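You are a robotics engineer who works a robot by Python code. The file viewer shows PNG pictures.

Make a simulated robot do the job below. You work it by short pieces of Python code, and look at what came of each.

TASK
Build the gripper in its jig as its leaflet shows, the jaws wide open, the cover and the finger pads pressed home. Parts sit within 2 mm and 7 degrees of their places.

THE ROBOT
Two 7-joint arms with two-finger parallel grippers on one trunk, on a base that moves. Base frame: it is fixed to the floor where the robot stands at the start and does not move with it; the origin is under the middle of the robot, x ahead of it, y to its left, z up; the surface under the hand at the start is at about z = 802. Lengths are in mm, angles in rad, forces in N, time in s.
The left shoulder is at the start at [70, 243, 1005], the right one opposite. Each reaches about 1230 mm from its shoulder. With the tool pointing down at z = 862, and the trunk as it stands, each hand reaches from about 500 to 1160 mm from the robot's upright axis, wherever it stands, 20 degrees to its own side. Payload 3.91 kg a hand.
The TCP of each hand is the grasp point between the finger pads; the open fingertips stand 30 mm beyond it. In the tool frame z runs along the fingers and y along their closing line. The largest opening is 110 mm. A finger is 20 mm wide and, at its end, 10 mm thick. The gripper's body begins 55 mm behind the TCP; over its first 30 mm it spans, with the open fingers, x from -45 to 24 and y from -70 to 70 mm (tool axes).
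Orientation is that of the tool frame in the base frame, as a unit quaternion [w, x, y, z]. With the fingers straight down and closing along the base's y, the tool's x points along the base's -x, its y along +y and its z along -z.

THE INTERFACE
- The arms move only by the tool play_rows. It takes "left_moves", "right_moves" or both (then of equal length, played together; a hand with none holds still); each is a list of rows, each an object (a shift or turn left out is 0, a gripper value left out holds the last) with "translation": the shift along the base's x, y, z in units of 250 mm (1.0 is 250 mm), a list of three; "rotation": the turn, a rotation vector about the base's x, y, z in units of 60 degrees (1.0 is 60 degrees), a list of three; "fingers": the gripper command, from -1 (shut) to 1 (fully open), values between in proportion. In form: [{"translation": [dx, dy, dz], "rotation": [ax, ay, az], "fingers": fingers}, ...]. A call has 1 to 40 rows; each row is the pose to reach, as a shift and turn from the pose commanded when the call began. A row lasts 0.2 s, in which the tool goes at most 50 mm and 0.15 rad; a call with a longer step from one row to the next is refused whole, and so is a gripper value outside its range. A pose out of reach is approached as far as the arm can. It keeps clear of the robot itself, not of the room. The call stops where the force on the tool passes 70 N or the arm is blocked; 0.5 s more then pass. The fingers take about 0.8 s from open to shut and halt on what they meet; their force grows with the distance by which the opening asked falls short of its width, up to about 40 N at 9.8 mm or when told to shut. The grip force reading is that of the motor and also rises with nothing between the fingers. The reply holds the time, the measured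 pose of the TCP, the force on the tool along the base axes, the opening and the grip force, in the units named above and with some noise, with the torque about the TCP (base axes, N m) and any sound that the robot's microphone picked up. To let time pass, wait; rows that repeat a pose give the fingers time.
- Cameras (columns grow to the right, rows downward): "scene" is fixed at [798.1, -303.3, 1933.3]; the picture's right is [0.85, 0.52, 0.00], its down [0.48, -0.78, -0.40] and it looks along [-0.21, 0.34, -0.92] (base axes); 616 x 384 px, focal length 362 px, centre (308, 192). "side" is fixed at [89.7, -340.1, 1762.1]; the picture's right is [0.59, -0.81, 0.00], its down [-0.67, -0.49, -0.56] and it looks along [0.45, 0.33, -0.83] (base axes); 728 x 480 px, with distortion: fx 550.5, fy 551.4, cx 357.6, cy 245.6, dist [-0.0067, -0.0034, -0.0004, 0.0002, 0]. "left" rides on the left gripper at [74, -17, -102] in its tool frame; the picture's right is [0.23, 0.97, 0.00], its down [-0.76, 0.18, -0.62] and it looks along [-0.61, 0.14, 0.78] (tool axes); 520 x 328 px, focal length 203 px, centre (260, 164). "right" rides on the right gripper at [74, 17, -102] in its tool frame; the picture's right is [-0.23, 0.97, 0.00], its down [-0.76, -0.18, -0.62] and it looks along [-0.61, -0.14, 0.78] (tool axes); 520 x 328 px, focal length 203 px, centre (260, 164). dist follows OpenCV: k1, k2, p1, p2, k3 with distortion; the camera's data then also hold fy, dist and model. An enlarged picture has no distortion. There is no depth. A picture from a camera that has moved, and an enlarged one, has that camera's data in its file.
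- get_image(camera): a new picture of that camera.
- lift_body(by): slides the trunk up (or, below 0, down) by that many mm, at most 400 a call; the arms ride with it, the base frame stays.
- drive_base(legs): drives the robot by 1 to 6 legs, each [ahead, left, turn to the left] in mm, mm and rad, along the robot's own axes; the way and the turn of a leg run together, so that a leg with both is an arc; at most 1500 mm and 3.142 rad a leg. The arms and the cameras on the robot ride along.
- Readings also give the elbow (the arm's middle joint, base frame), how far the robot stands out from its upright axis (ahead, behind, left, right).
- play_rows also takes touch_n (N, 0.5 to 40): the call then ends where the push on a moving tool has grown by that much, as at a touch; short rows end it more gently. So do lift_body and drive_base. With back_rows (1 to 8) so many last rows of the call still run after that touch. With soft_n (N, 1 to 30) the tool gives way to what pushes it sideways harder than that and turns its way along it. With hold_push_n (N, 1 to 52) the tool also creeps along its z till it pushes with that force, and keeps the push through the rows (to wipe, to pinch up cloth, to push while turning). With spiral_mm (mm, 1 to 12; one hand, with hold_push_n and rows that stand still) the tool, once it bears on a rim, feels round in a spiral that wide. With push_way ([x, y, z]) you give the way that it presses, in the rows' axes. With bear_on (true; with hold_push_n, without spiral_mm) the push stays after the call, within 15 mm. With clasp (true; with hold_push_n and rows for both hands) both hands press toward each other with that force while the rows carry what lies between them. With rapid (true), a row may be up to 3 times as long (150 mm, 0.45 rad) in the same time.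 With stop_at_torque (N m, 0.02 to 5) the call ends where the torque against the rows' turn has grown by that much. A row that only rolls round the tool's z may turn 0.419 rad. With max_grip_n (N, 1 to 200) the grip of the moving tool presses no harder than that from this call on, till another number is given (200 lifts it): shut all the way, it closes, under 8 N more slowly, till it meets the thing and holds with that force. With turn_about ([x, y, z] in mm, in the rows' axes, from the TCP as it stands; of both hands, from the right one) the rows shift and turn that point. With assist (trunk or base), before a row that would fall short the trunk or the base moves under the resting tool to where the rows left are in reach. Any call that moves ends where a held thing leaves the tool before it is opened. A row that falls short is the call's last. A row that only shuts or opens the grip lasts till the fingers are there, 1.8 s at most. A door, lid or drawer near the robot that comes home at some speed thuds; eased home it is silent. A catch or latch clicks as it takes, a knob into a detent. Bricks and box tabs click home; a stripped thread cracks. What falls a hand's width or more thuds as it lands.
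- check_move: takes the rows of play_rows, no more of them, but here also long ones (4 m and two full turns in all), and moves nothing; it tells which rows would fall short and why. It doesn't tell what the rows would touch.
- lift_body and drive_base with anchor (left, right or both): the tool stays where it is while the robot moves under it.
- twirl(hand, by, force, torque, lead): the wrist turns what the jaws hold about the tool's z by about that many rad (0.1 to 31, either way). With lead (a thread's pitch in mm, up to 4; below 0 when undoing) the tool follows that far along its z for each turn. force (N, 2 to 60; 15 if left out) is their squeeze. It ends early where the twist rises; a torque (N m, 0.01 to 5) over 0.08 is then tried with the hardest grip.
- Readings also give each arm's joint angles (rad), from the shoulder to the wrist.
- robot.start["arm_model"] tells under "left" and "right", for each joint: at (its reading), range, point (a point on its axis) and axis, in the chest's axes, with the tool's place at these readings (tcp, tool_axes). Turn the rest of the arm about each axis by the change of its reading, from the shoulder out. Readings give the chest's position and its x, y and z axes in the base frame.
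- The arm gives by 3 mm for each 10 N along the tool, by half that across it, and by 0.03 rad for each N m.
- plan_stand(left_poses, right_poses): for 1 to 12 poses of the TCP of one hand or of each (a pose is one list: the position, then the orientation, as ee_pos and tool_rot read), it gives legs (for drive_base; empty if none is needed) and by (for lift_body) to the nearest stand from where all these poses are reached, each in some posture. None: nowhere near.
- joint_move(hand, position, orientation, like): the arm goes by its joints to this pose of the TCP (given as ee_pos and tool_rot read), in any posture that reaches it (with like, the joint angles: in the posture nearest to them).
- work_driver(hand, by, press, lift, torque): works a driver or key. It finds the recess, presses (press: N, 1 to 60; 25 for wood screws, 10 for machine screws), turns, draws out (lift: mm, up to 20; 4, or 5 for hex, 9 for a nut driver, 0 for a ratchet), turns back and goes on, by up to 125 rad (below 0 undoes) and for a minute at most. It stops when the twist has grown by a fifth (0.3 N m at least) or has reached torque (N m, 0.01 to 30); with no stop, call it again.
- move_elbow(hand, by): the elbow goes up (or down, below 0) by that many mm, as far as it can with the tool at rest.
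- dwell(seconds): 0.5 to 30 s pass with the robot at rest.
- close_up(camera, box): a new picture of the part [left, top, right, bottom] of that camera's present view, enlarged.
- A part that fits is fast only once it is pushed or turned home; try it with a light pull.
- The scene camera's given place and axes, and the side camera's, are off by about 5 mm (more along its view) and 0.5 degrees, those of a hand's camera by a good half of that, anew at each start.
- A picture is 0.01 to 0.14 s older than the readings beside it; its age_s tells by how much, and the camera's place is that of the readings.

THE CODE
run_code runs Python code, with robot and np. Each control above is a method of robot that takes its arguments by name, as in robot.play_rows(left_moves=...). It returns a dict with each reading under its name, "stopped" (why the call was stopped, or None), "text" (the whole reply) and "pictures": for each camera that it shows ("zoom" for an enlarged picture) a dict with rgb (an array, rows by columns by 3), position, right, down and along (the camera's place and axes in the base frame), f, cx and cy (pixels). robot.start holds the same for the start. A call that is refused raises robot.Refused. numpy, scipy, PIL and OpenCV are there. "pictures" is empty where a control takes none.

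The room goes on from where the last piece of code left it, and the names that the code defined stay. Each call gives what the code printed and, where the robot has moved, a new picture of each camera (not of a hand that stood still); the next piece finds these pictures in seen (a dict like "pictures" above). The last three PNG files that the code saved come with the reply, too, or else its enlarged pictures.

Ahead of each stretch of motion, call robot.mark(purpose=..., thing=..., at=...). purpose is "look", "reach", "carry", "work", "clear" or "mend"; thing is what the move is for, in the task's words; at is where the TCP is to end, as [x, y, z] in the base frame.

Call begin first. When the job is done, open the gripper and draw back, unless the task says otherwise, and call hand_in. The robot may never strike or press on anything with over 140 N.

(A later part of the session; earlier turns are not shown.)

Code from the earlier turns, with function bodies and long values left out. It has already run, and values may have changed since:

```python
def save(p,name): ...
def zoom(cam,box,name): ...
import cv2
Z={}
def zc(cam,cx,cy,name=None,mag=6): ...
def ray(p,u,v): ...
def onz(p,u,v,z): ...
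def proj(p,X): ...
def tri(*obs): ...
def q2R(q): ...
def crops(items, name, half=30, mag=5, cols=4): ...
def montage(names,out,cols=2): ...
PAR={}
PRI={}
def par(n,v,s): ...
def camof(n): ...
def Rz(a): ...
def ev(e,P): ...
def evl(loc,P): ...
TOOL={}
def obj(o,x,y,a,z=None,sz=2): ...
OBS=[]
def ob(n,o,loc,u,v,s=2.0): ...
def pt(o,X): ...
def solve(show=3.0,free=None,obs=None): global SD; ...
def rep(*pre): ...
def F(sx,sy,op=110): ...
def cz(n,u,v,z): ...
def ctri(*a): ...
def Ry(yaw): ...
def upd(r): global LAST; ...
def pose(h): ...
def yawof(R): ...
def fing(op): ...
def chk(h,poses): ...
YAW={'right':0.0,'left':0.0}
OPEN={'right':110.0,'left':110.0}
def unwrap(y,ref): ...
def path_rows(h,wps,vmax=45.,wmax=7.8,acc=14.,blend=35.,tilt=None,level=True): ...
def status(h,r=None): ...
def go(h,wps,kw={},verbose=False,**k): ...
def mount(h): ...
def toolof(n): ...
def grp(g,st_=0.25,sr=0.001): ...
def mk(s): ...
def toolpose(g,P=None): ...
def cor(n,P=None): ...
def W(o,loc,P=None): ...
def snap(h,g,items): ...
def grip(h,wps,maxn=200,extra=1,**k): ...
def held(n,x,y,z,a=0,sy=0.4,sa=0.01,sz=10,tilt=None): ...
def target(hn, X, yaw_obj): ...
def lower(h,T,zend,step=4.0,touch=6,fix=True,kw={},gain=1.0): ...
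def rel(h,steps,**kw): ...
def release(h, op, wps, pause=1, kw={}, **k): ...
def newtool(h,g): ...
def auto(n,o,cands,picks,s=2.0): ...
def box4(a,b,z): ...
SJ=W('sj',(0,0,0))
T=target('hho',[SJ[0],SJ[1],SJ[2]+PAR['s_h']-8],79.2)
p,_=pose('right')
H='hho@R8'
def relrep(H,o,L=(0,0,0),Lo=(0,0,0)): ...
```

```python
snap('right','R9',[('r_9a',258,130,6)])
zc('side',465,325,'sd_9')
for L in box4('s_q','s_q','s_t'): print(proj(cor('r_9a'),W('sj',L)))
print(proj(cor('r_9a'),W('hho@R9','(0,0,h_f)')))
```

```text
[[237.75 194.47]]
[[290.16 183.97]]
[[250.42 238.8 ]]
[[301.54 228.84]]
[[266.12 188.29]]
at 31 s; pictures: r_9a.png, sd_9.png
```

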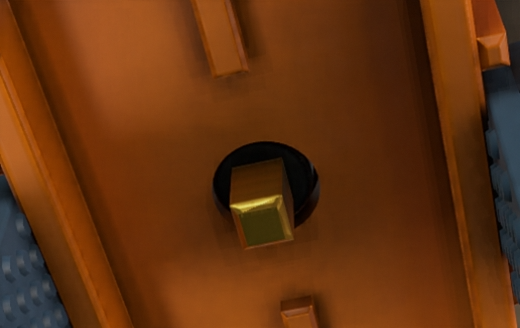

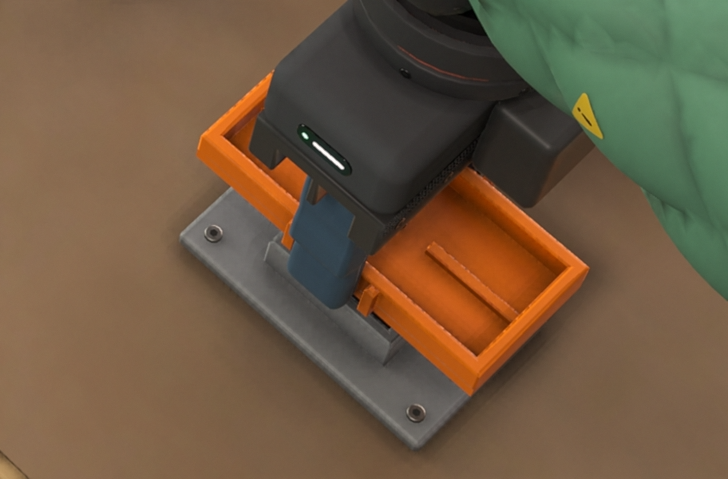

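```python
robot.mark(purpose='clear',thing='housing',at=[574,-232,908])
p,_=pose('right')
r=release('right',66,[(p[0],p[1],906,YAW['right'],66)])
robot.mark(purpose='reach',thing='pinion',at=[483,-262,835])
r=go('right',[(490,-260,910,-35,46),(482.9,-262.3,862,-25.5,44)])
snap('right','R10',[('r_10g',256,110,6)])
zc('side',465,335,'sd_10');zc('scene',258,288,'sc_10')
```

```text
right t 32.1 pos [ 575.6 -233.5  905.9] yaw -100.62 lean [ 0.15 -0.18] F [-0.6  0.1  0.5] T [ 0.   -0.02 -0.01] open 66.0 grip 0.0 stopped None
right t 35.7 pos [ 483.8 -259.7  862.7] yaw -26.02 lean [-0.14 -0.09] F [-0.8  0.  -0.5] T [ 0.01 -0.01  0.  ] open 44.1 grip 0.2 stopped None
at 36 s; pictures: scene, right, side, r_10g.png, sd_10.png, sc_10.png
```

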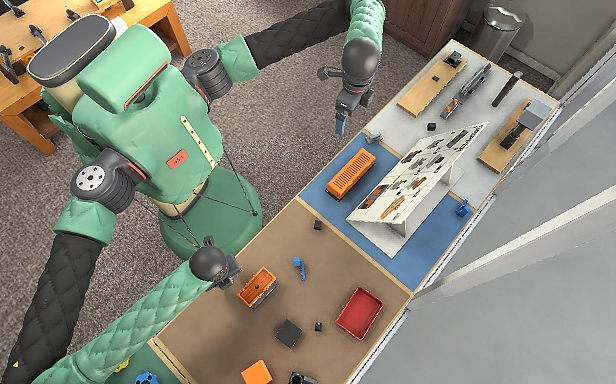

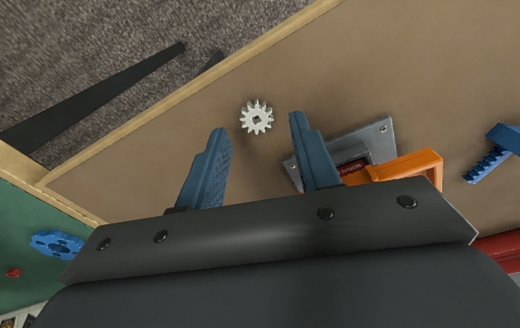

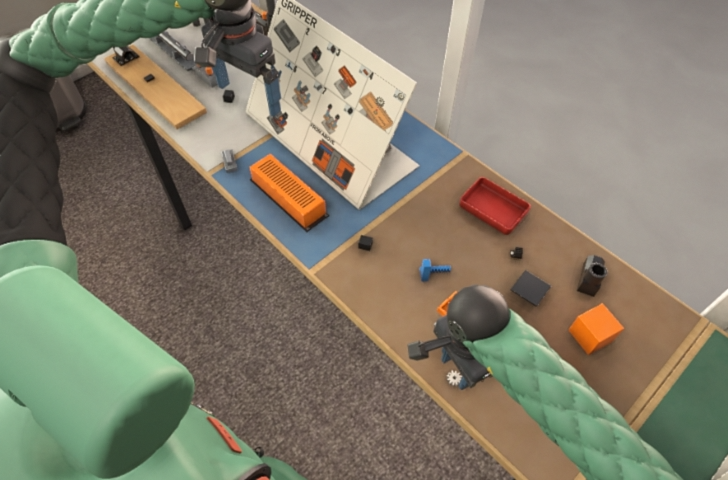

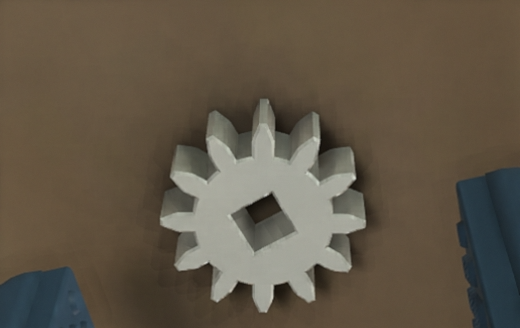

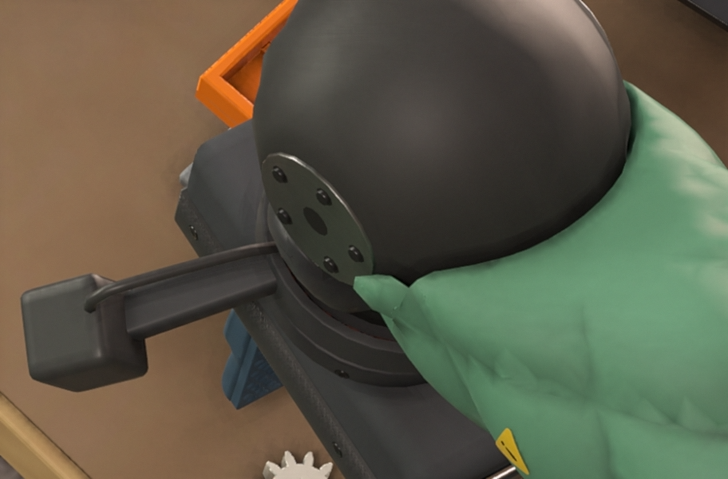

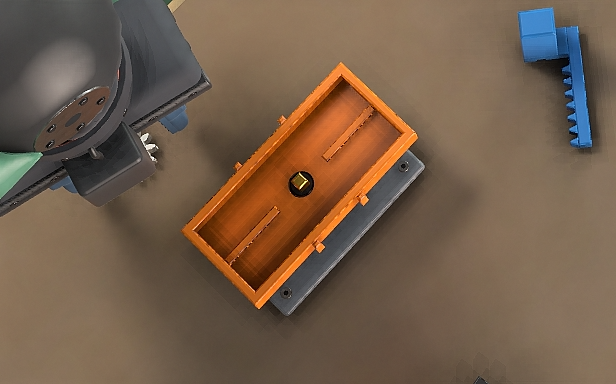

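```python
par('g_R',14,1)
def tips(z): return [f'(g_R*{np.cos(k*np.pi/6):.5f},g_R*{np.sin(k*np.pi/6):.5f},{z})' for k in range(12)]
auto('r_10g','ge',box4('g_q','g_q','g_h'),[(272,192),(297,230),(255,252),(229,215)])
auto('r_10g','ge',tips('g_h'),[(263,124),(317,138),(355,176),(366,223),(351,269),(312,302),(263,312),(214,301),(175,267),(160,221),(171,174),(209,136)])
auto('r_10g','ge',tips('0'),[(264,99),(316,113),(212,111)])
ob('r_10g','R10',F(1,1,44.1),456,183);ob('r_10g','R10',F(1,-1,44.1),70,266)
obj('hj',575,-230.5,79.3,836.5,3)
auto('sc_10','hj',box4('h_l','h_w','h_h'),[(340,61),(418,134),(256,307),(181,232)],1.5)
auto('sd_10','hj',box4('h_l','h_w','h_h'),[(199,78)]);auto('sd_10','hj',box4('h_l','h_w','h_b'),[(195,97)])
solve(show=3.9)
rep('right','f','zt','ge','g_','hj','sj','R10')
t,R=toolpose('R10');print('true tool',t,yawof(R),'gear',W('ge','(0,0,g_h)'))
snap('right','R10',[('r_10j',375,155,3.3)])
```

```text
res ('sc_lf', 'L0', '(-1*fw,-1*(55.0+fg),fl)', 296, 338) [ 0.15 -4.47]
res ('sd_house', 'ho', '(-1*h_l,1*h_w,h_h)', 352, 432) [-0.91  4.09]
res ('sd_8', 'hho@R8', '(-1*h_l,1*h_w,h_h)', 484, 349) [1.56 3.73]
rms 0.9206540734391087
right_t0=1.28±0.36  right_r0=-0.18±0.16  right_t1=-0.45±0.52  right_r1=-0.14±0.13  right_t2=3.14±0.52  right_r2=0.15±0.09
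fw=9.77±0.11  fg=0.95±0.15  fl=29.96±0.51
zt=802.83±0.55
ge_x=483.21±0.35  ge_y=-262.15±0.34  ge_a=-10.06±0.33
g_h=7.74±0.38  g_q=3.28±0.07  g_R=13.90±0.10
hj_x=575.52±0.46  hj_y=-231.24±0.42  hj_a=79.59±0.37  hj_z=836.91±1.17
sj_x=575.09±0.35  sj_y=-230.51±0.33  sj_a=79.05±0.52  sj_z=808.22±0.75
R10_t0=-0.19±0.41  R10_r0=-0.01±0.11  R10_t1=-0.15±0.37  R10_r1=-0.00±0.11  R10_t2=-0.06±0.56  R10_r2=-0.00±0.11
true tool [ 483.61 -259.85  862.64] -26.017128109499055 gear [ 483.21 -262.15  810.57]
at 36 s; pictures: r_10j.png
```

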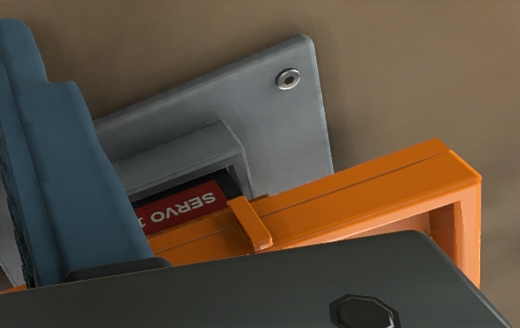

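```python
ob('r_10j','jig','(j_sx,j_sy,j_sh)',288,79);ob('r_10j','hj','(h_l,h_w,h_h)',481,177,3);ob('r_10j','hj','(h_l,h_w,h_b)',440,138,3)
def shut(h,dz=0,maxn=200):
    rows=[]
    if dz: rows=[dict(translation=[0,0,dz/250],rotation=[0,0,0])]*2
    rows.append(dict(translation=[0,0,dz/250],rotation=[0,0,0],fingers=-1.0))
    r=upd(robot.play_rows(**{h+'_moves':rows},max_grip_n=maxn));OPEN[h]=0;status(h);return r
r=go('right',[(483.4,-262.0,835.4,-25.2,38)],acc=7)
p,_=pose('right')
dz=835.3-p[2]
r=shut('right',dz if abs(dz)>1.1 else 0)
snap('right','R11',[('r_11g',258,125,6)])
zc('side',455,370,'sd_11')
```

```text
right t 37.4 pos [ 480.8 -263.7  834.2] yaw -24.96 lean [-0.05 -0.22] F [ 0.3 -0.3  0.3] T [0.03 0.01 0.03] open 38.1 grip 0.1 stopped None
right t 38.1 pos [ 480.6 -263.2  834.6] yaw -25.07 lean [-0.11  0.02] F [ 0.1 -0.7  0.3] T [-0.03 -0.01  0.02] open 25.6 grip 39.6 stopped None
at 38 s; pictures: scene, right, side, r_11g.png, sd_11.png
```

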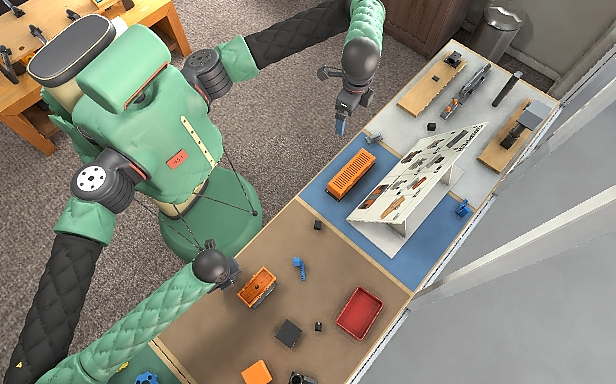

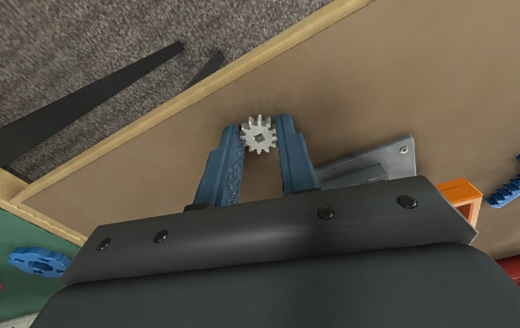

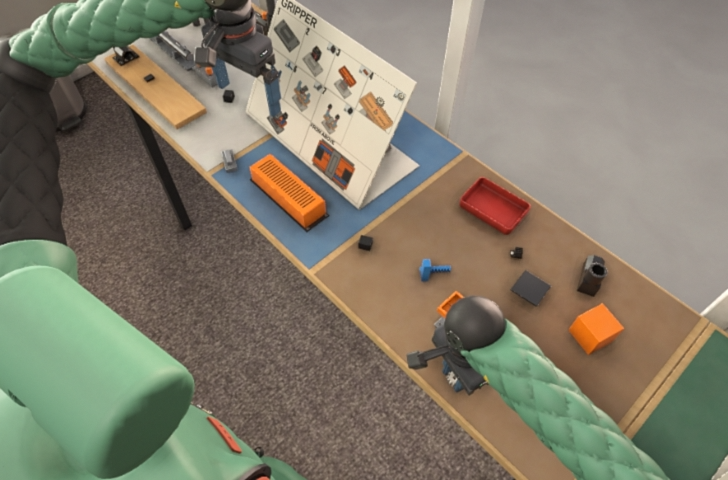

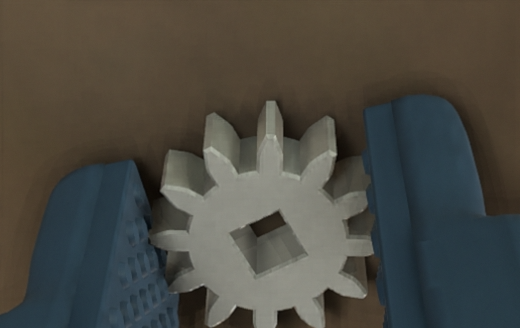

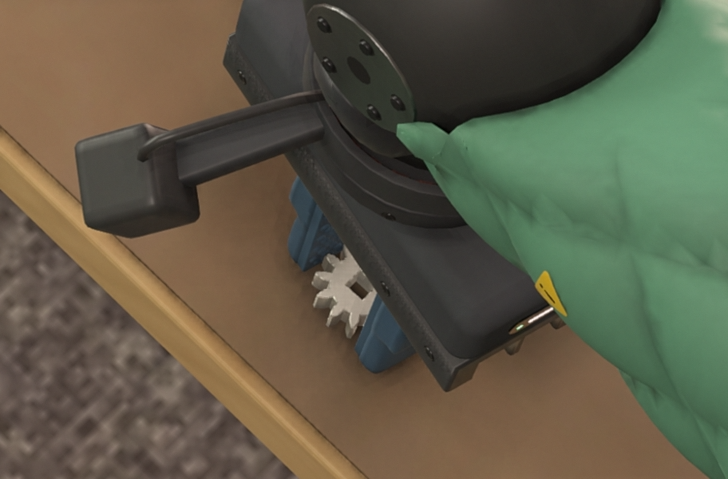

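```python
held('hge',2.5,0,802.8-834.6,a=15,sz=0.8,sa=0.03,tilt=0.01)
H='hge@R11'
auto('r_11g',H,box4('g_q','g_q','g_h'),[(280,209),(309,254),(256,279),(229,232)])
auto('r_11g',H,tips('g_h'),[(270,134),(333,151),(203,148),(160,189),(149,239),(166,289),(210,325),(366,295)])
auto('r_11g',H,tips('0'),[(271,100),(331,117),(209,114),(167,151)])
ob('r_11g','R11',F(1,1,25.6),364,109);ob('r_11g','R11',F(1,-1,25.6),133,158)
ob('sd_11','R11',F(1,1,25.6),304,271)
solve(show=4.2)
rep('hge','g_','R11','sj','hj')
SJ=W('sj',(0,0,0));ZF=PAR['hj_z']+PAR['h_f'];print('floor',ZF,'shaft top',SJ[2]+PAR['s_t'])
T=target('hge',[SJ[0],SJ[1],ZF],79.2-90);print(T)
robot.mark(purpose='carry',thing='pinion',at=[float(x) for x in T[:3]])
p,_=pose('right')
r=go('right',[(p[0],p[1],918,YAW['right']),(T[0],T[1],918,T[3]),(T[0],T[1],T[2]+15,T[3])],blend=25)
snap('right','R12',[('r_12g',258,125,5),('r_12h',258,125,2.2)])
zc('side',465,320,'sd_12')
```

```text
res ('sc_lf', 'L0', '(-1*fw,-1*(55.0+fg),fl)', 296, 338) [ 0.33 -4.35]
res ('sd_house', 'ho', '(-1*h_l,1*h_w,h_h)', 352, 432) [-1.04  4.24]
rms 0.9714768334756715
hge_x=0.75±0.43  hge_y=0.01±0.15  hge_z=-31.29±0.67  hge_a=15.31±0.35  hge_r0=0.11±0.28  hge_r1=0.22±0.51
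g_h=8.15±0.25  g_q=3.33±0.06  g_R=13.85±0.08
R11_t0=0.46±0.54  R11_r0=0.01±0.11  R11_t1=0.54±0.50  R11_r1=-0.01±0.11  R11_t2=0.23±0.60  R11_r2=-0.01±0.11
sj_x=574.95±0.34  sj_y=-230.64±0.31  sj_a=79.05±0.52  sj_z=808.14±0.73
hj_x=575.39±0.45  hj_y=-231.35±0.38  hj_a=79.72±0.37  hj_z=837.76±0.90
floor 850.3581107453745 shaft top 858.0999809678601
[ 574.27 -230.32  881.65  -26.11]
right t 40.5 pos [ 576.5 -229.2  896.1] yaw -25.88 lean [0.14 0.09] F [-0.6  0.7  0.6] T [ 0.02 -0.01 -0.03] open 25.6 grip 40.0 stopped None
at 41 s; pictures: scene, right, side, r_12g.png, r_12h.png, sd_12.png
```

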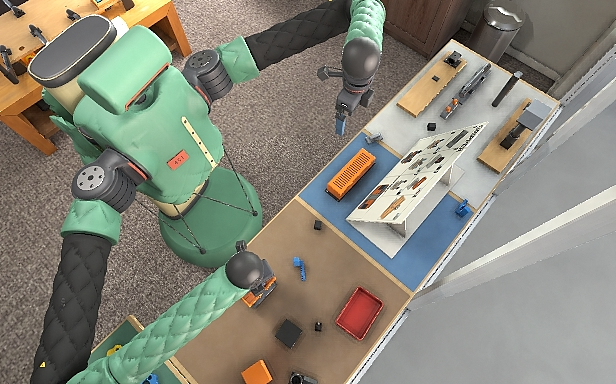

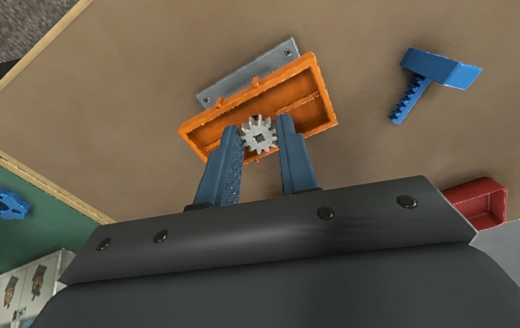

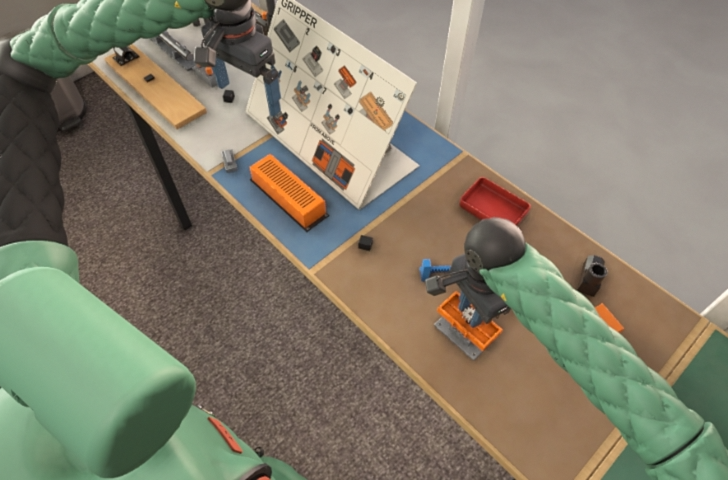

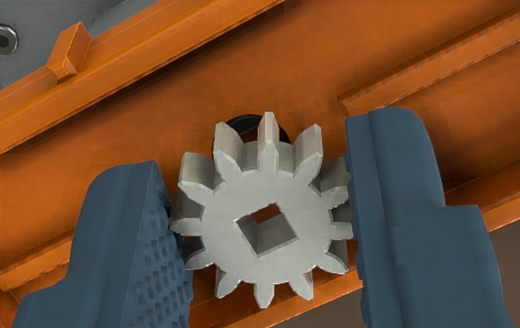

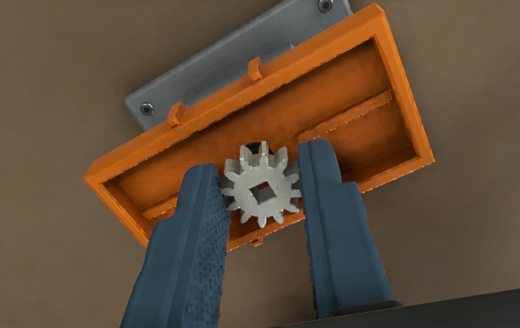

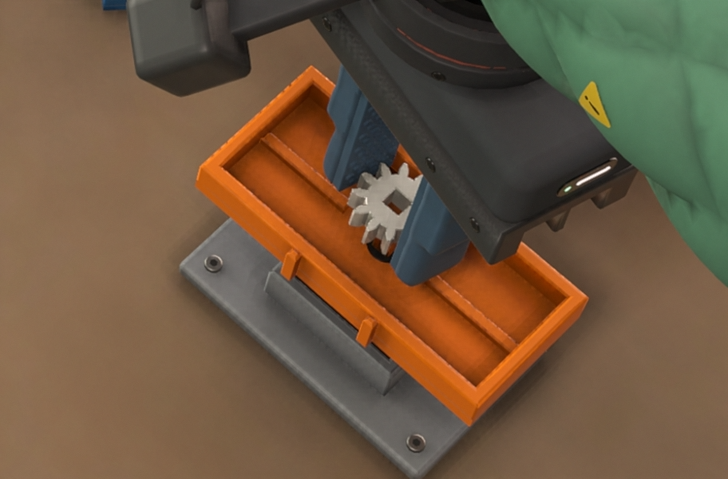

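```python
snap('right','R12',[('r_12a',212,125,5),('r_12b',305,85,3.6),('r_12j',435,85,3.8)])
```

```text
at 41 s; pictures: r_12a.png, r_12b.png, r_12j.png
```

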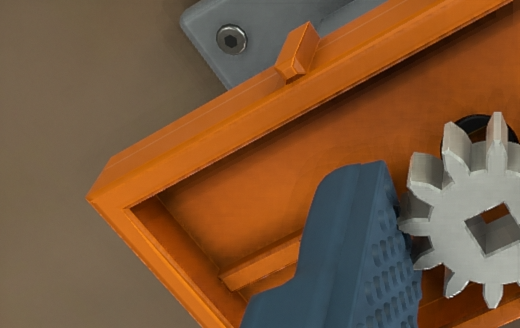

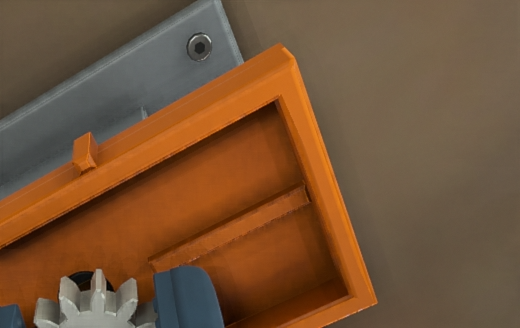

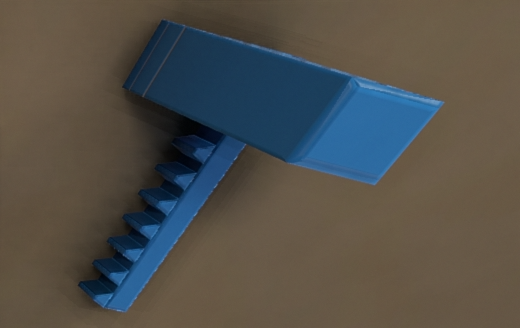

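```python
class Rec(dict):
    def __init__(s,*a): super().__init__(*a); s.used=set()
    def __getitem__(s,k): v=super().__getitem__(k); s.used.add(k); return v
def solve(show=4.5,iters=6,quiet=False):
    global SD
    obs=OBS;names=sorted(set(o[0] for o in obs))
    camdep={}
    for n in names: P=Rec(PAR);cor(n,P);camdep[n]=set(P.used)
    ptdep=[]
    for o in obs: P=Rec(PAR);W(o[1],o[2],P);ptdep.append(set(P.used))
    keys=list(PAR);idx={k:i for i,k in enumerate(keys)}
    dep={k:[] for k in keys}
    for i,o in enumerate(obs):
        for k in camdep[o[0]]|ptdep[i]: dep[k].append(i)
    sig=np.array([o[5] for o in obs]);uv=np.array([o[3:5] for o in obs],float)
    m0=np.array([PRI[k][0] for k in keys]);s0=np.array([PRI[k][1] for k in keys])
    for it in range(iters):
        cams={n:cor(n) for n in names};X=[W(o[1],o[2]) for o in obs]
        pr=np.array([proj(cams[o[0]],x)[0] for o,x in zip(obs,X)]);r=(pr-uv)/sig[:,None]
        J=np.zeros((len(obs),2,len(keys)))
        for k in keys:
            if not dep[k]: continue
            P=dict(PAR);P[k]+=1e-5;cc={}
            for i in dep[k]:
                n=obs[i][0]
                if k in camdep[n]:
                    if n not in cc: cc[n]=cor(n,P)
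                    c=cc[n]
                else: c=cams[n]
                x=W(obs[i][1],obs[i][2],P) if k in ptdep[i] else X[i]
                J[i,:,idx[k]]=(proj(c,x)[0]-pr[i])/1e-5/sig[i]
        w=(1+(np.linalg.norm(r,axis=1)/2)**2)**-0.25
        Jw=(J*w[:,None,None]).reshape(-1,len(keys));rw=(r*w[:,None]).ravel()
        x=np.array([PAR[k] for k in keys])
        A=Jw.T@Jw+np.diag(1/s0**2);dx=-np.linalg.solve(A,Jw.T@rw+(x-m0)/s0**2)
        PAR.update(zip(keys,map(float,x+dx)))
        if np.abs(dx/np.sqrt(np.diag(np.linalg.inv(A)))).max()<0.03: break
    SD=dict(zip(keys,np.sqrt(np.diag(np.linalg.inv(A)))))
    cams={n:cor(n) for n in names};e=np.array([proj(cams[o[0]],W(o[1],o[2]))[0] for o in obs])-uv
    for o,ei in zip(obs,e):
        if np.linalg.norm(ei)>show: print('res',o[:5],ei)
    print('rms',np.sqrt((e**2).mean()).round(2))
H='hge@R12'
auto('r_12g',H,box4('g_q','g_q','g_h'),[(276,202),(299,239),(257,258),(235,221)])
auto('sd_12',H,box4('g_q','g_q','g_h'),[(396,190),(411,203),(398,215),(383,202)])
auto('r_12a','hj',box4('h_l','h_w','h_h'),[(86,201)]);auto('r_12a','hj',box4('h_l','h_w','h_b'),[(111,157)]);auto('r_12a','hj',box4('h_li','h_wi','h_h'),[(125,209)],3)
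ob('r_12a','jig','(-j_sx,j_sy,j_sh)',231,40,1.5);ob('r_12b','jig','(j_sx,j_sy,j_sh)',200,47,1.5)
auto('r_12b','hj',box4('h_l','h_w','h_h'),[(294,57),(377,303)]);auto('r_12b','hj',box4('h_l','h_w','h_b'),[(280,42)]);auto('r_12b','hj',box4('h_li','h_wi','h_h'),[(279,97),(349,294)],3)
ob('r_12g','hj','(h_r,0,h_rz)',344,108,3)
auto('sd_12','hj',box4('h_l','h_w','h_h'),[(199,168),(312,65),(589,298),(477,402)]);auto('sd_12','hj',box4('h_l','h_w','h_b'),[(195,187),(471,425)])
# jaw
obj('j1',631.5,-103.5,-52)
for k,v in dict(p_l=7,p_w=9,p_h=52,k_e=54,k_o=21,k_i=15,k_h=8).items(): par(k,v,4)
auto('r_12j','j1',box4('p_l','p_w','p_h'),[(354,79),(445,102),(377,185),(290,163)],3)
auto('r_12j','j1',box4('p_l','p_w','0'),[(163,19),(122,87)])
ob('r_12j','j1','(k_e,k_o,k_h)',127,312);ob('r_12j','j1','(k_e,k_i,k_h)',104,308,3)
auto('sd_jaw','j1',box4('p_l','p_w','p_h'),[(174,308),(215,307),(219,349),(177,351)]);auto('sd_jaw','j1',box4('p_l','p_w','0'),[(163,438),(204,437)])
ob('sd_jaw','j1','(k_e,k_o,k_h)',336,346);ob('sd_jaw','j1','(k_e,k_i,k_h)',337,361)
auto('sc_jaw','j1',box4('p_l','p_w','p_h'),[(177,119),(211,116),(213,141),(179,144)]);ob('sc_jaw','j1','(-p_l,k_o,k_h)',236,135)
ob('r_1jaw','j1','(k_e,k_o,k_h)',287,272);ob('r_1jaw','j1','(k_e,k_o,0)',301,266);ob('r_1jaw','j1','(k_e,k_i,k_h)',255,265,3)
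solve()
rep('right','f','zt','hge','R12','sj','hj','h_','j1','p_','k_')
d=relrep(H,'sj',(0,0,0),'(0,0,s_t)')
```

```text
res ('sc_lf', 'L0', '(-1*fw,-1*(55.0+fg),fl)', 296, 338) [ 0.58 -4.61]
res ('sd_12', 'hj', '(-1*h_l,1*h_w,h_h)', 477, 402) [1.36 5.19]
rms 1.02
right_t0=1.46±0.27  right_r0=-0.17±0.13  right_t1=-0.40±0.43  right_r1=-0.21±0.10  right_t2=3.34±0.42  right_r2=0.10±0.07
fw=9.77±0.10  fg=0.91±0.12  fl=29.92±0.46
zt=802.51±0.46
hge_x=0.69±0.34  hge_y=0.04±0.12  hge_z=-31.12±0.55  hge_a=15.29±0.33  hge_r0=0.11±0.27  hge_r1=0.20±0.49
R12_t0=-0.02±0.31  R12_r0=0.00±0.10  R12_t1=-0.04±0.27  R12_r1=0.01±0.10  R12_t2=0.11±0.37  R12_r2=0.01±0.09
sj_x=574.96±0.31  sj_y=-230.63±0.29  sj_a=79.06±0.51  sj_z=808.15±0.70
hj_x=575.22±0.29  hj_y=-231.30±0.27  hj_a=79.54±0.14  hj_z=837.43±0.64
h_l=54.89±0.12  h_w=25.93±0.09  h_h=22.01±0.48  h_f=12.66±0.59  h_b=8.74±0.55  h_li=50.60±0.20  h_wi=21.44±0.17  h_r=16.39±0.15  h_rz=867.99±30.27
j1_x=632.01±0.39  j1_y=-104.65±0.34  j1_a=-51.54±0.61
p_l=6.85±0.13  p_w=8.66±0.21  p_h=54.80±0.48
k_e=54.52±0.37  k_o=21.31±0.66  k_i=14.64±0.76  k_h=7.94±0.55
held [ 577.04 -229.55  865.09] target [ 574.96 -230.63  858.13] delta [-2.08 -1.08 -6.96] held yaw -10.58 up tilt [ 0.29 -0.1 ]
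at 41 s; pictures: none, as the robot has not moved
```

```python
def gray(n): return cv2.cvtColor(np.asarray(Z[n]['rgb']).astype(np.uint8),cv2.COLOR_RGB2GRAY).astype(np.float32)
def rgbf(n): return cv2.GaussianBlur(np.asarray(Z[n]['rgb']).astype(np.float32),(0,0),0.8)
def retrack(old,new,gold,gnew,hw=16,sr=22,only=None):
    A=rgbf(old);B=rgbf(new);ca=cor(old);cb=cor(new);n=0
    for (nm,o,loc,u,v,s) in list(OBS):
        if nm!=old or o in TOOL: continue
        if only and not only(o): continue
        o2=o.replace('@'+gold,'@'+gnew)
        Xa=W(o,loc);Xb=W(o2,loc)
        # local affine from a level patch at the point
        D=np.array([[0,0,0],[3,0,0],[0,3,0.]]);pa=proj(ca,Xa+D);pb=proj(cb,Xb+D)
        M=np.linalg.solve((pb[1:]-pb[0]),(pa[1:]-pa[0])).T   # new offset -> old offset
        g=np.stack(np.meshgrid(np.arange(-hw,hw+1),np.arange(-hw,hw+1)),-1).astype(np.float32)
        q=(g@M.T+[u,v]).astype(np.float32)
        if q.min()<0 or q[...,0].max()>A.shape[1]-1 or q[...,1].max()>A.shape[0]-1: continue
        T_=cv2.remap(A,q[...,0],q[...,1],cv2.INTER_LINEAR)
        c=np.round(pb[0]+(np.array([u,v])-pa[0])).astype(int)
        x0=max(c[0]-hw-sr,0);y0=max(c[1]-hw-sr,0);sub=B[y0:c[1]+hw+sr+1,x0:c[0]+hw+sr+1]
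        if c.min()<hw or min(sub.shape[:2])<2*hw+5: continue
        R_=cv2.matchTemplate(sub,T_,cv2.TM_CCOEFF_NORMED);_,mx,_,ml=cv2.minMaxLoc(R_)
        i,j=ml
        if mx<0.85 or i in(0,R_.shape[1]-1) or j in (0,R_.shape[0]-1): continue
        di=0.5*(R_[j,i-1]-R_[j,i+1])/(R_[j,i-1]-2*R_[j,i]+R_[j,i+1]);dj=0.5*(R_[j-1,i]-R_[j+1,i])/(R_[j-1,i]-2*R_[j,i]+R_[j+1,i])
        ob(new,o2,loc,float(x0+i+di+hw),float(y0+j+dj+hw),s);n+=1
    return n
r=rel('right',[(-1.7,-0.7,-2.5,-0.3),(-1.7,-0.7,-4.5,-0.3)])
snap('right','R13',[('r_13a',212,125,5),('r_13b',305,85,3.6),('r_13g',258,125,5)]);zc('side',465,320,'sd_13')
print([retrack(a,a.replace('12','13'),'R12','R13') for a in ('r_12a','r_12b','r_12g','sd_12')])
solve();rep('R13')
d=relrep('hge@R13','sj',(0,0,0),'(0,0,s_t)')
```

```text
right t 41.3 pos [ 573.2 -230.7  891.7] yaw -26.24 lean [ 0.33 -0.08] F [-0.1  0.2 -0.5] T [-0.01  0.01 -0.01] open 25.6 grip 39.8 stopped None
[3, 4, 4, 10]
res ('sc_lf', 'L0', '(-1*fw,-1*(55.0+fg),fl)', 296, 338) [ 0.67 -4.65]
res ('sd_12', 'hj', '(-1*h_l,1*h_w,h_h)', 477, 402) [1.39 5.12]
res ('sd_13', 'hj', '(-1*h_l,1*h_w,h_h)', 476.95845939591527, 402.0602305158973) [1.43 5.06]
rms 1.04
R13_t0=0.42±0.29  R13_r0=0.00±0.11  R13_t1=0.10±0.27  R13_r1=-0.02±0.11  R13_t2=-0.07±0.39  R13_r2=-0.01±0.10
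held [ 574.11 -230.84  860.51] target [ 574.92 -230.66  858.15] delta [ 0.8   0.18 -2.36] held yaw -10.98 up tilt [ 0.43 -0.25]
at 41 s; pictures: scene, right, side, r_13b.png, r_13g.png, sd_13.png
```

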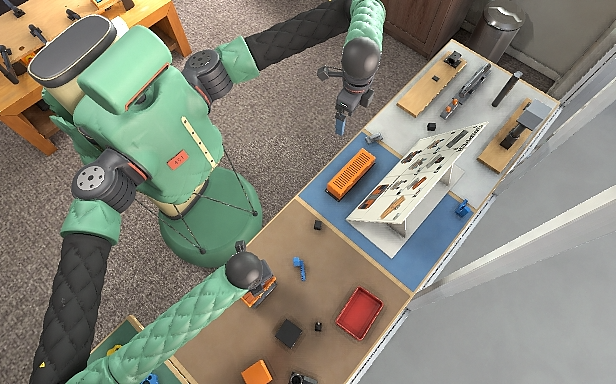

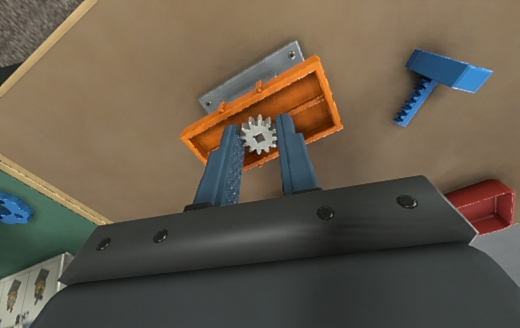

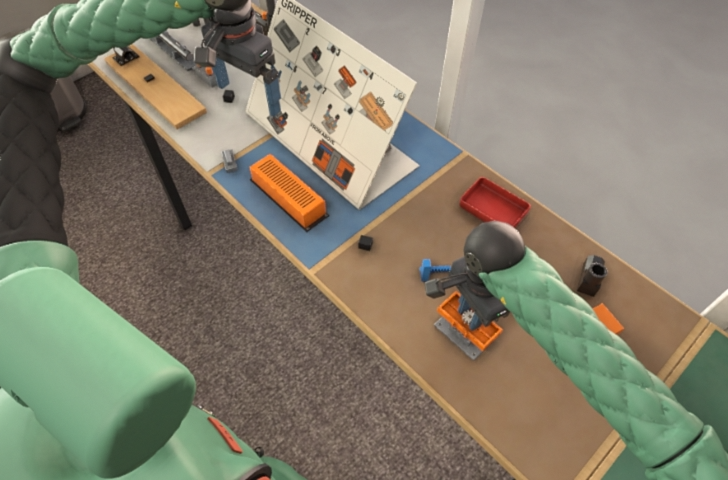

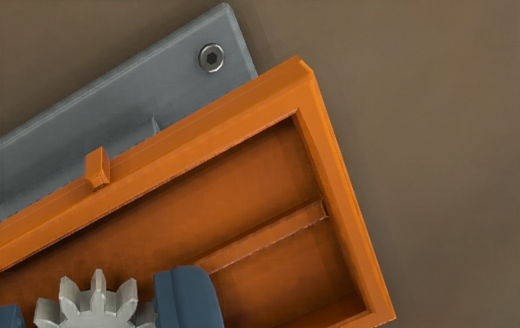

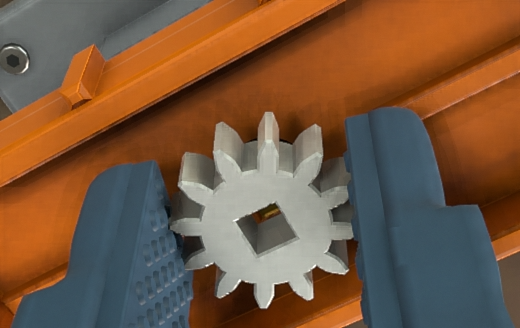

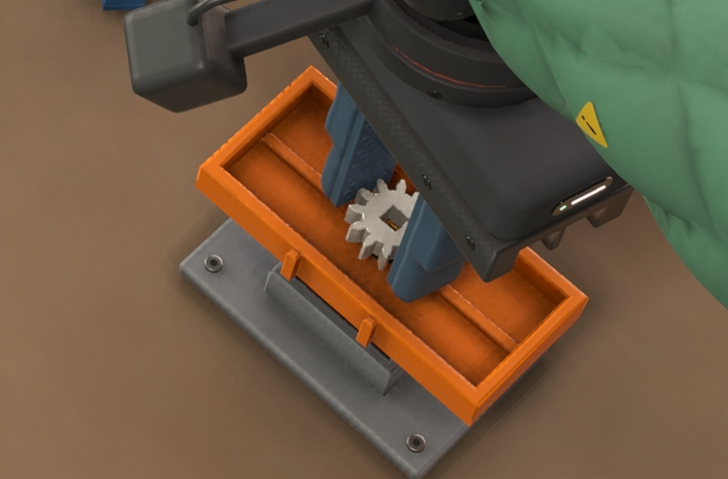

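```python
r=rel('right',[(0.7,0.2,-z) for z in (1,2.5,4,6,8,10,12,14)],touch_n=8)
snap('right','R14',[('r_14g',258,125,5)]);zc('side',465,320,'sd_14')
```

```text
right t 43.4 pos [ 574.8 -230.2  885.2] yaw -26.24 lean [ 0.33 -0.08] F [-0.1  1.3  0.6] T [0.04 0.02 0.01] open 25.6 grip 39.6 stopped stopped in row 8 (right hand): the force on the tool changed by as much as was asked; the commanded pose now lies on the row's line, as far along as the tool got
at 43 s; pictures: scene, right, side, r_14g.png, sd_14.png
```

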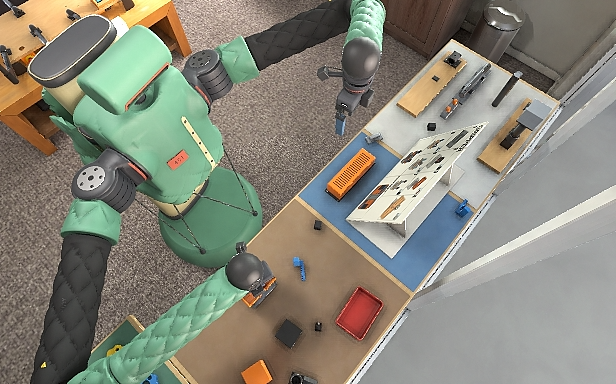

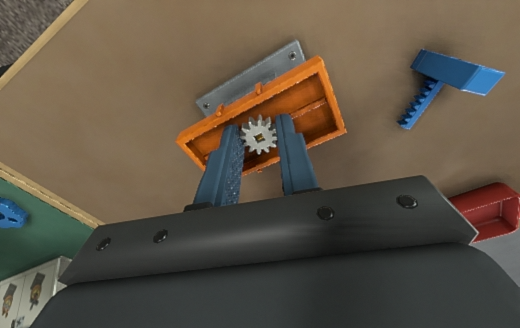

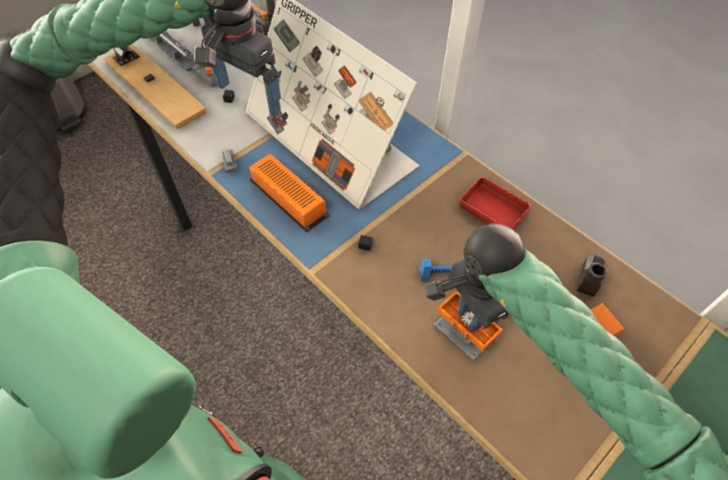

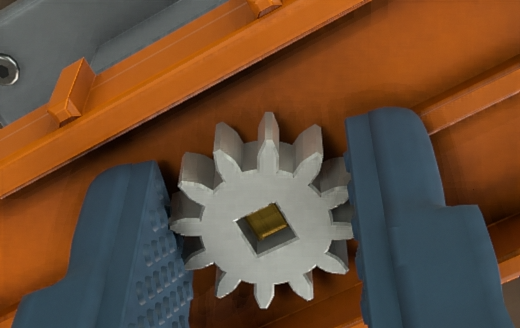

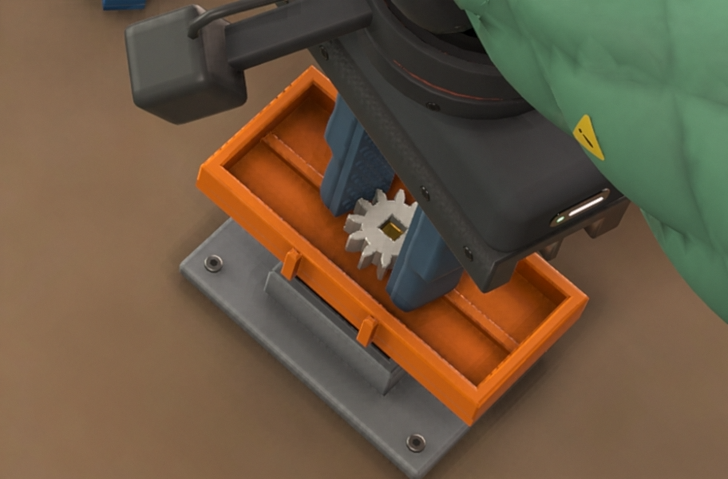

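```python
robot.mark(purpose='clear',thing='pinion',at=[575,-230,915])
r=rel('right',[(0,0,-1.5,0,0),(0,0,-1.5,0,35),(0,0,-1.5,0,35)])
snap('right','R15',[('r_15g',258,125,5)]);zc('side',465,320,'sd_15')
```

```text
right t 44.2 pos [ 574.3 -230.   884. ] yaw -26.35 lean [0.03 0.11] F [0.1 0.2 4.2] T [ 0.05 -0.01  0.02] open 35.1 grip 0.1 stopped None
at 44 s; pictures: scene, right, side, r_15g.png, sd_15.png
```

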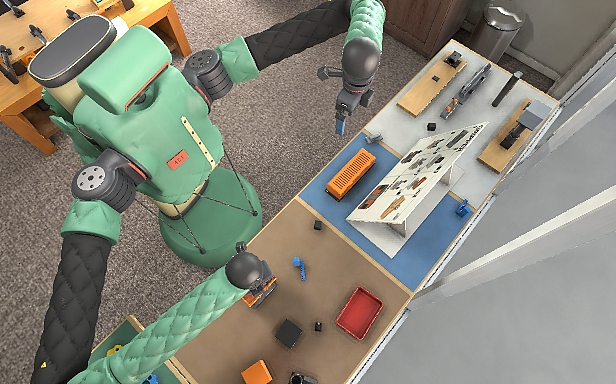

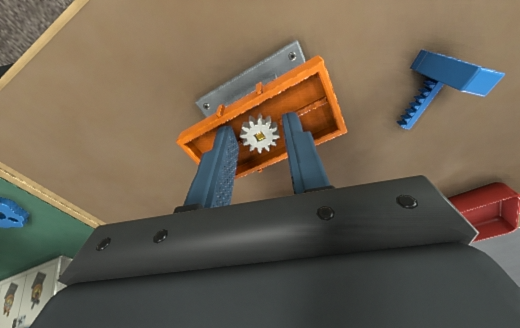

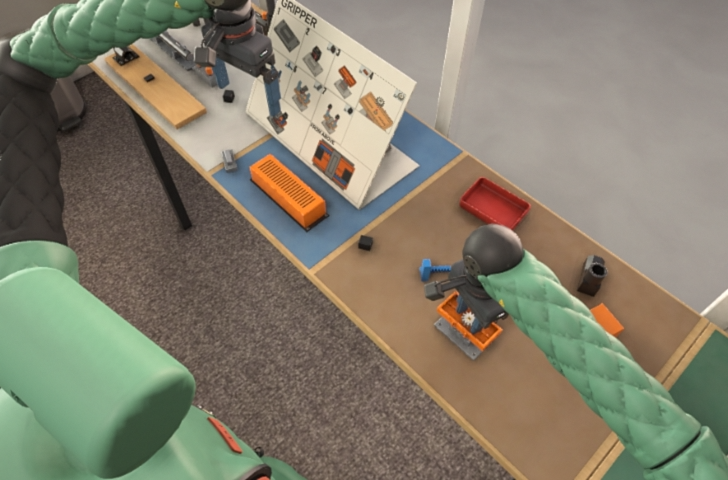

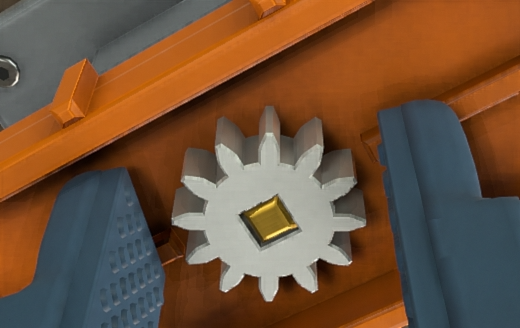

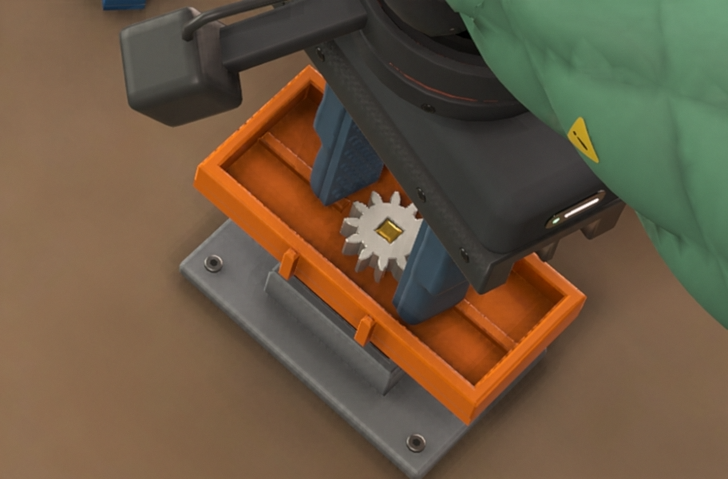

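```python
obj('gj',575,-230.6,-10.7,850.5,2)
auto('r_15g','gj',box4('g_q','g_q','g_h'),[(278,194),(302,230),(261,249),(238,214)])
auto('r_15g','gj',tips('g_h'),[(269,135),(321,146),(357,180),(366,223),(351,263),(316,291),(269,302),(221,291),(186,262),(172,222),(181,179),(217,146)])
auto('sd_15','gj',box4('g_q','g_q','g_h'),[(388,218),(404,231),(390,244),(375,230)])
ob('r_15g','jig','(-j_sx,j_sy,j_sh)',2,72,3)
solve();rep('gj','j1')
J1=W('j1',(0,0,0));A1=np.degrees(PAR['j1_a'])
robot.mark(purpose='reach',thing='first jaw',at=[float(J1[0]),float(J1[1]),868])
p,_=pose('right')
r=go('right',[(p[0],p[1],920,YAW['right'],35),(J1[0],J1[1],920,A1+90,38),(J1[0],J1[1],900,A1+90,38)],blend=25)
snap('right','R16',[('r_16',235,115,3)]);zc('side',465,320,'sd_16');zc('scene',258,288,'sc_16')
```

```text
res ('sc_lf', 'L0', '(-1*fw,-1*(55.0+fg),fl)', 296, 338) [ 0.66 -4.64]
res ('sd_12', 'hj', '(-1*h_l,1*h_w,h_h)', 477, 402) [1.37 5.13]
res ('sd_13', 'hj', '(-1*h_l,1*h_w,h_h)', 476.95845939591527, 402.0602305158973) [1.41 5.07]
rms 1.03
gj_x=575.14±0.48  gj_y=-230.54±0.32  gj_a=-9.89±0.39  gj_z=850.65±0.80
j1_x=631.98±0.39  j1_y=-104.63±0.33  j1_a=-51.53±0.61
right t 47.6 pos [ 630.9 -105.   899.5] yaw 38.79 lean [0.07 0.15] F [0.2 0.2 0.3] T [ 0.04 -0.01 -0.01] open 38.1 grip 0.0 stopped None
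at 48 s; pictures: scene, right, side, r_16.png, sd_16.png, sc_16.png
```

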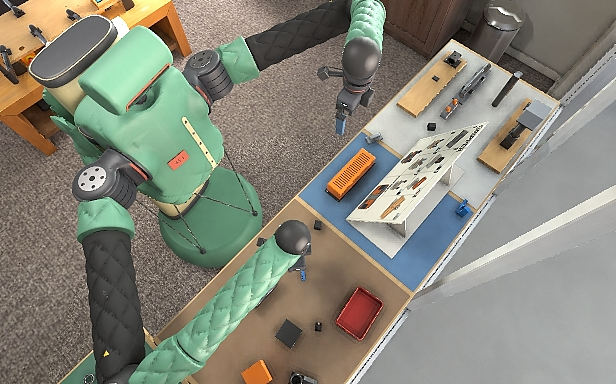

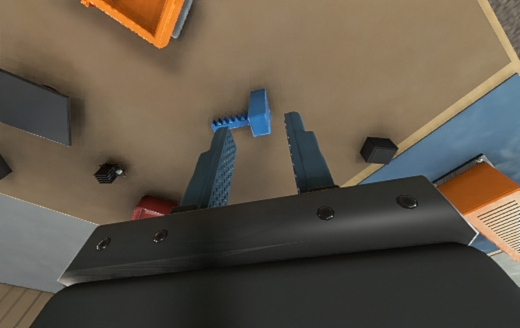

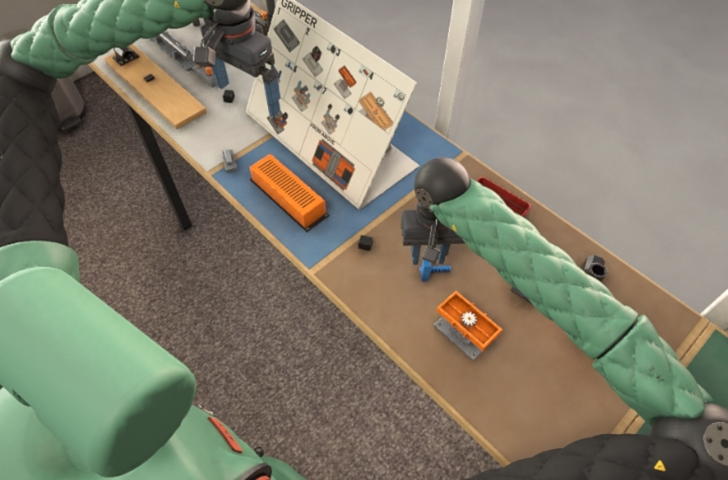

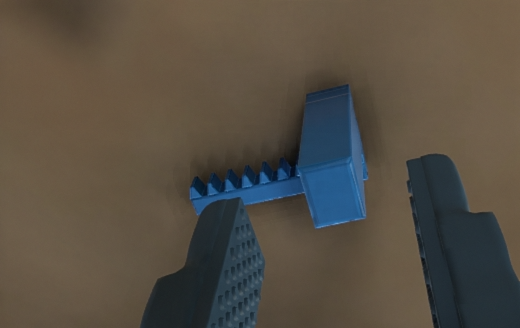

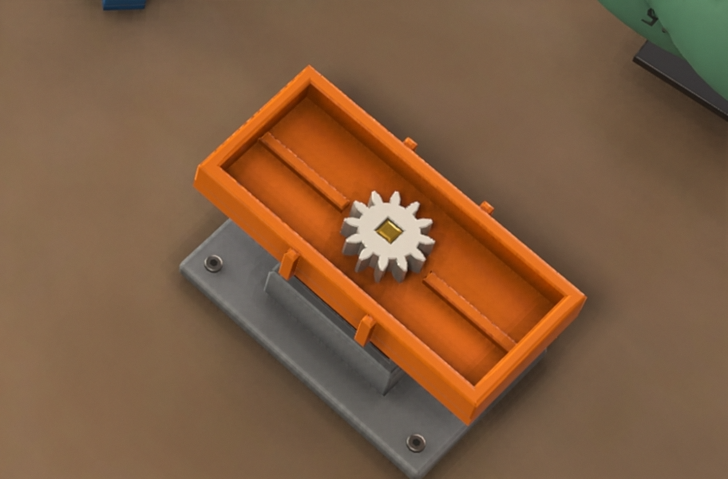

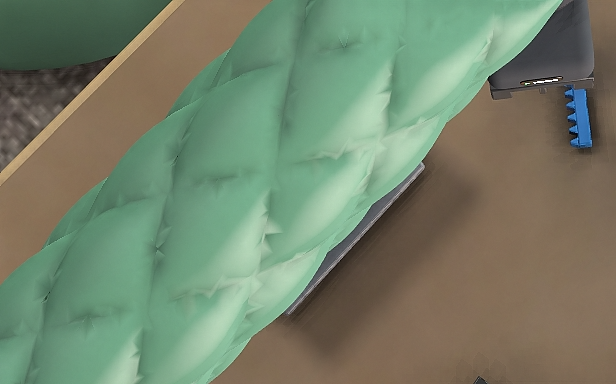

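```python
snap('right','R16',[('r_16j',243,113,6),('r_16p',378,150,6)])
J1=W('j1',(0,0,0))
r=grip('right',[(J1[0]+0.5,J1[1]+0.3,870,A1+90,30)],acc=8)
snap('right','R17',[('r_17j',240,125,4)])
```

```text
right t 49.1 pos [ 633.6 -105.7  868.2] yaw 38.28 lean [-0.04  0.11] F [0.6 0.5 1. ] T [-0.02  0.03  0.01] open 12.8 grip 40.1 stopped None
at 49 s; pictures: scene, right, side, r_16j.png, r_16p.png, r_17j.png
```

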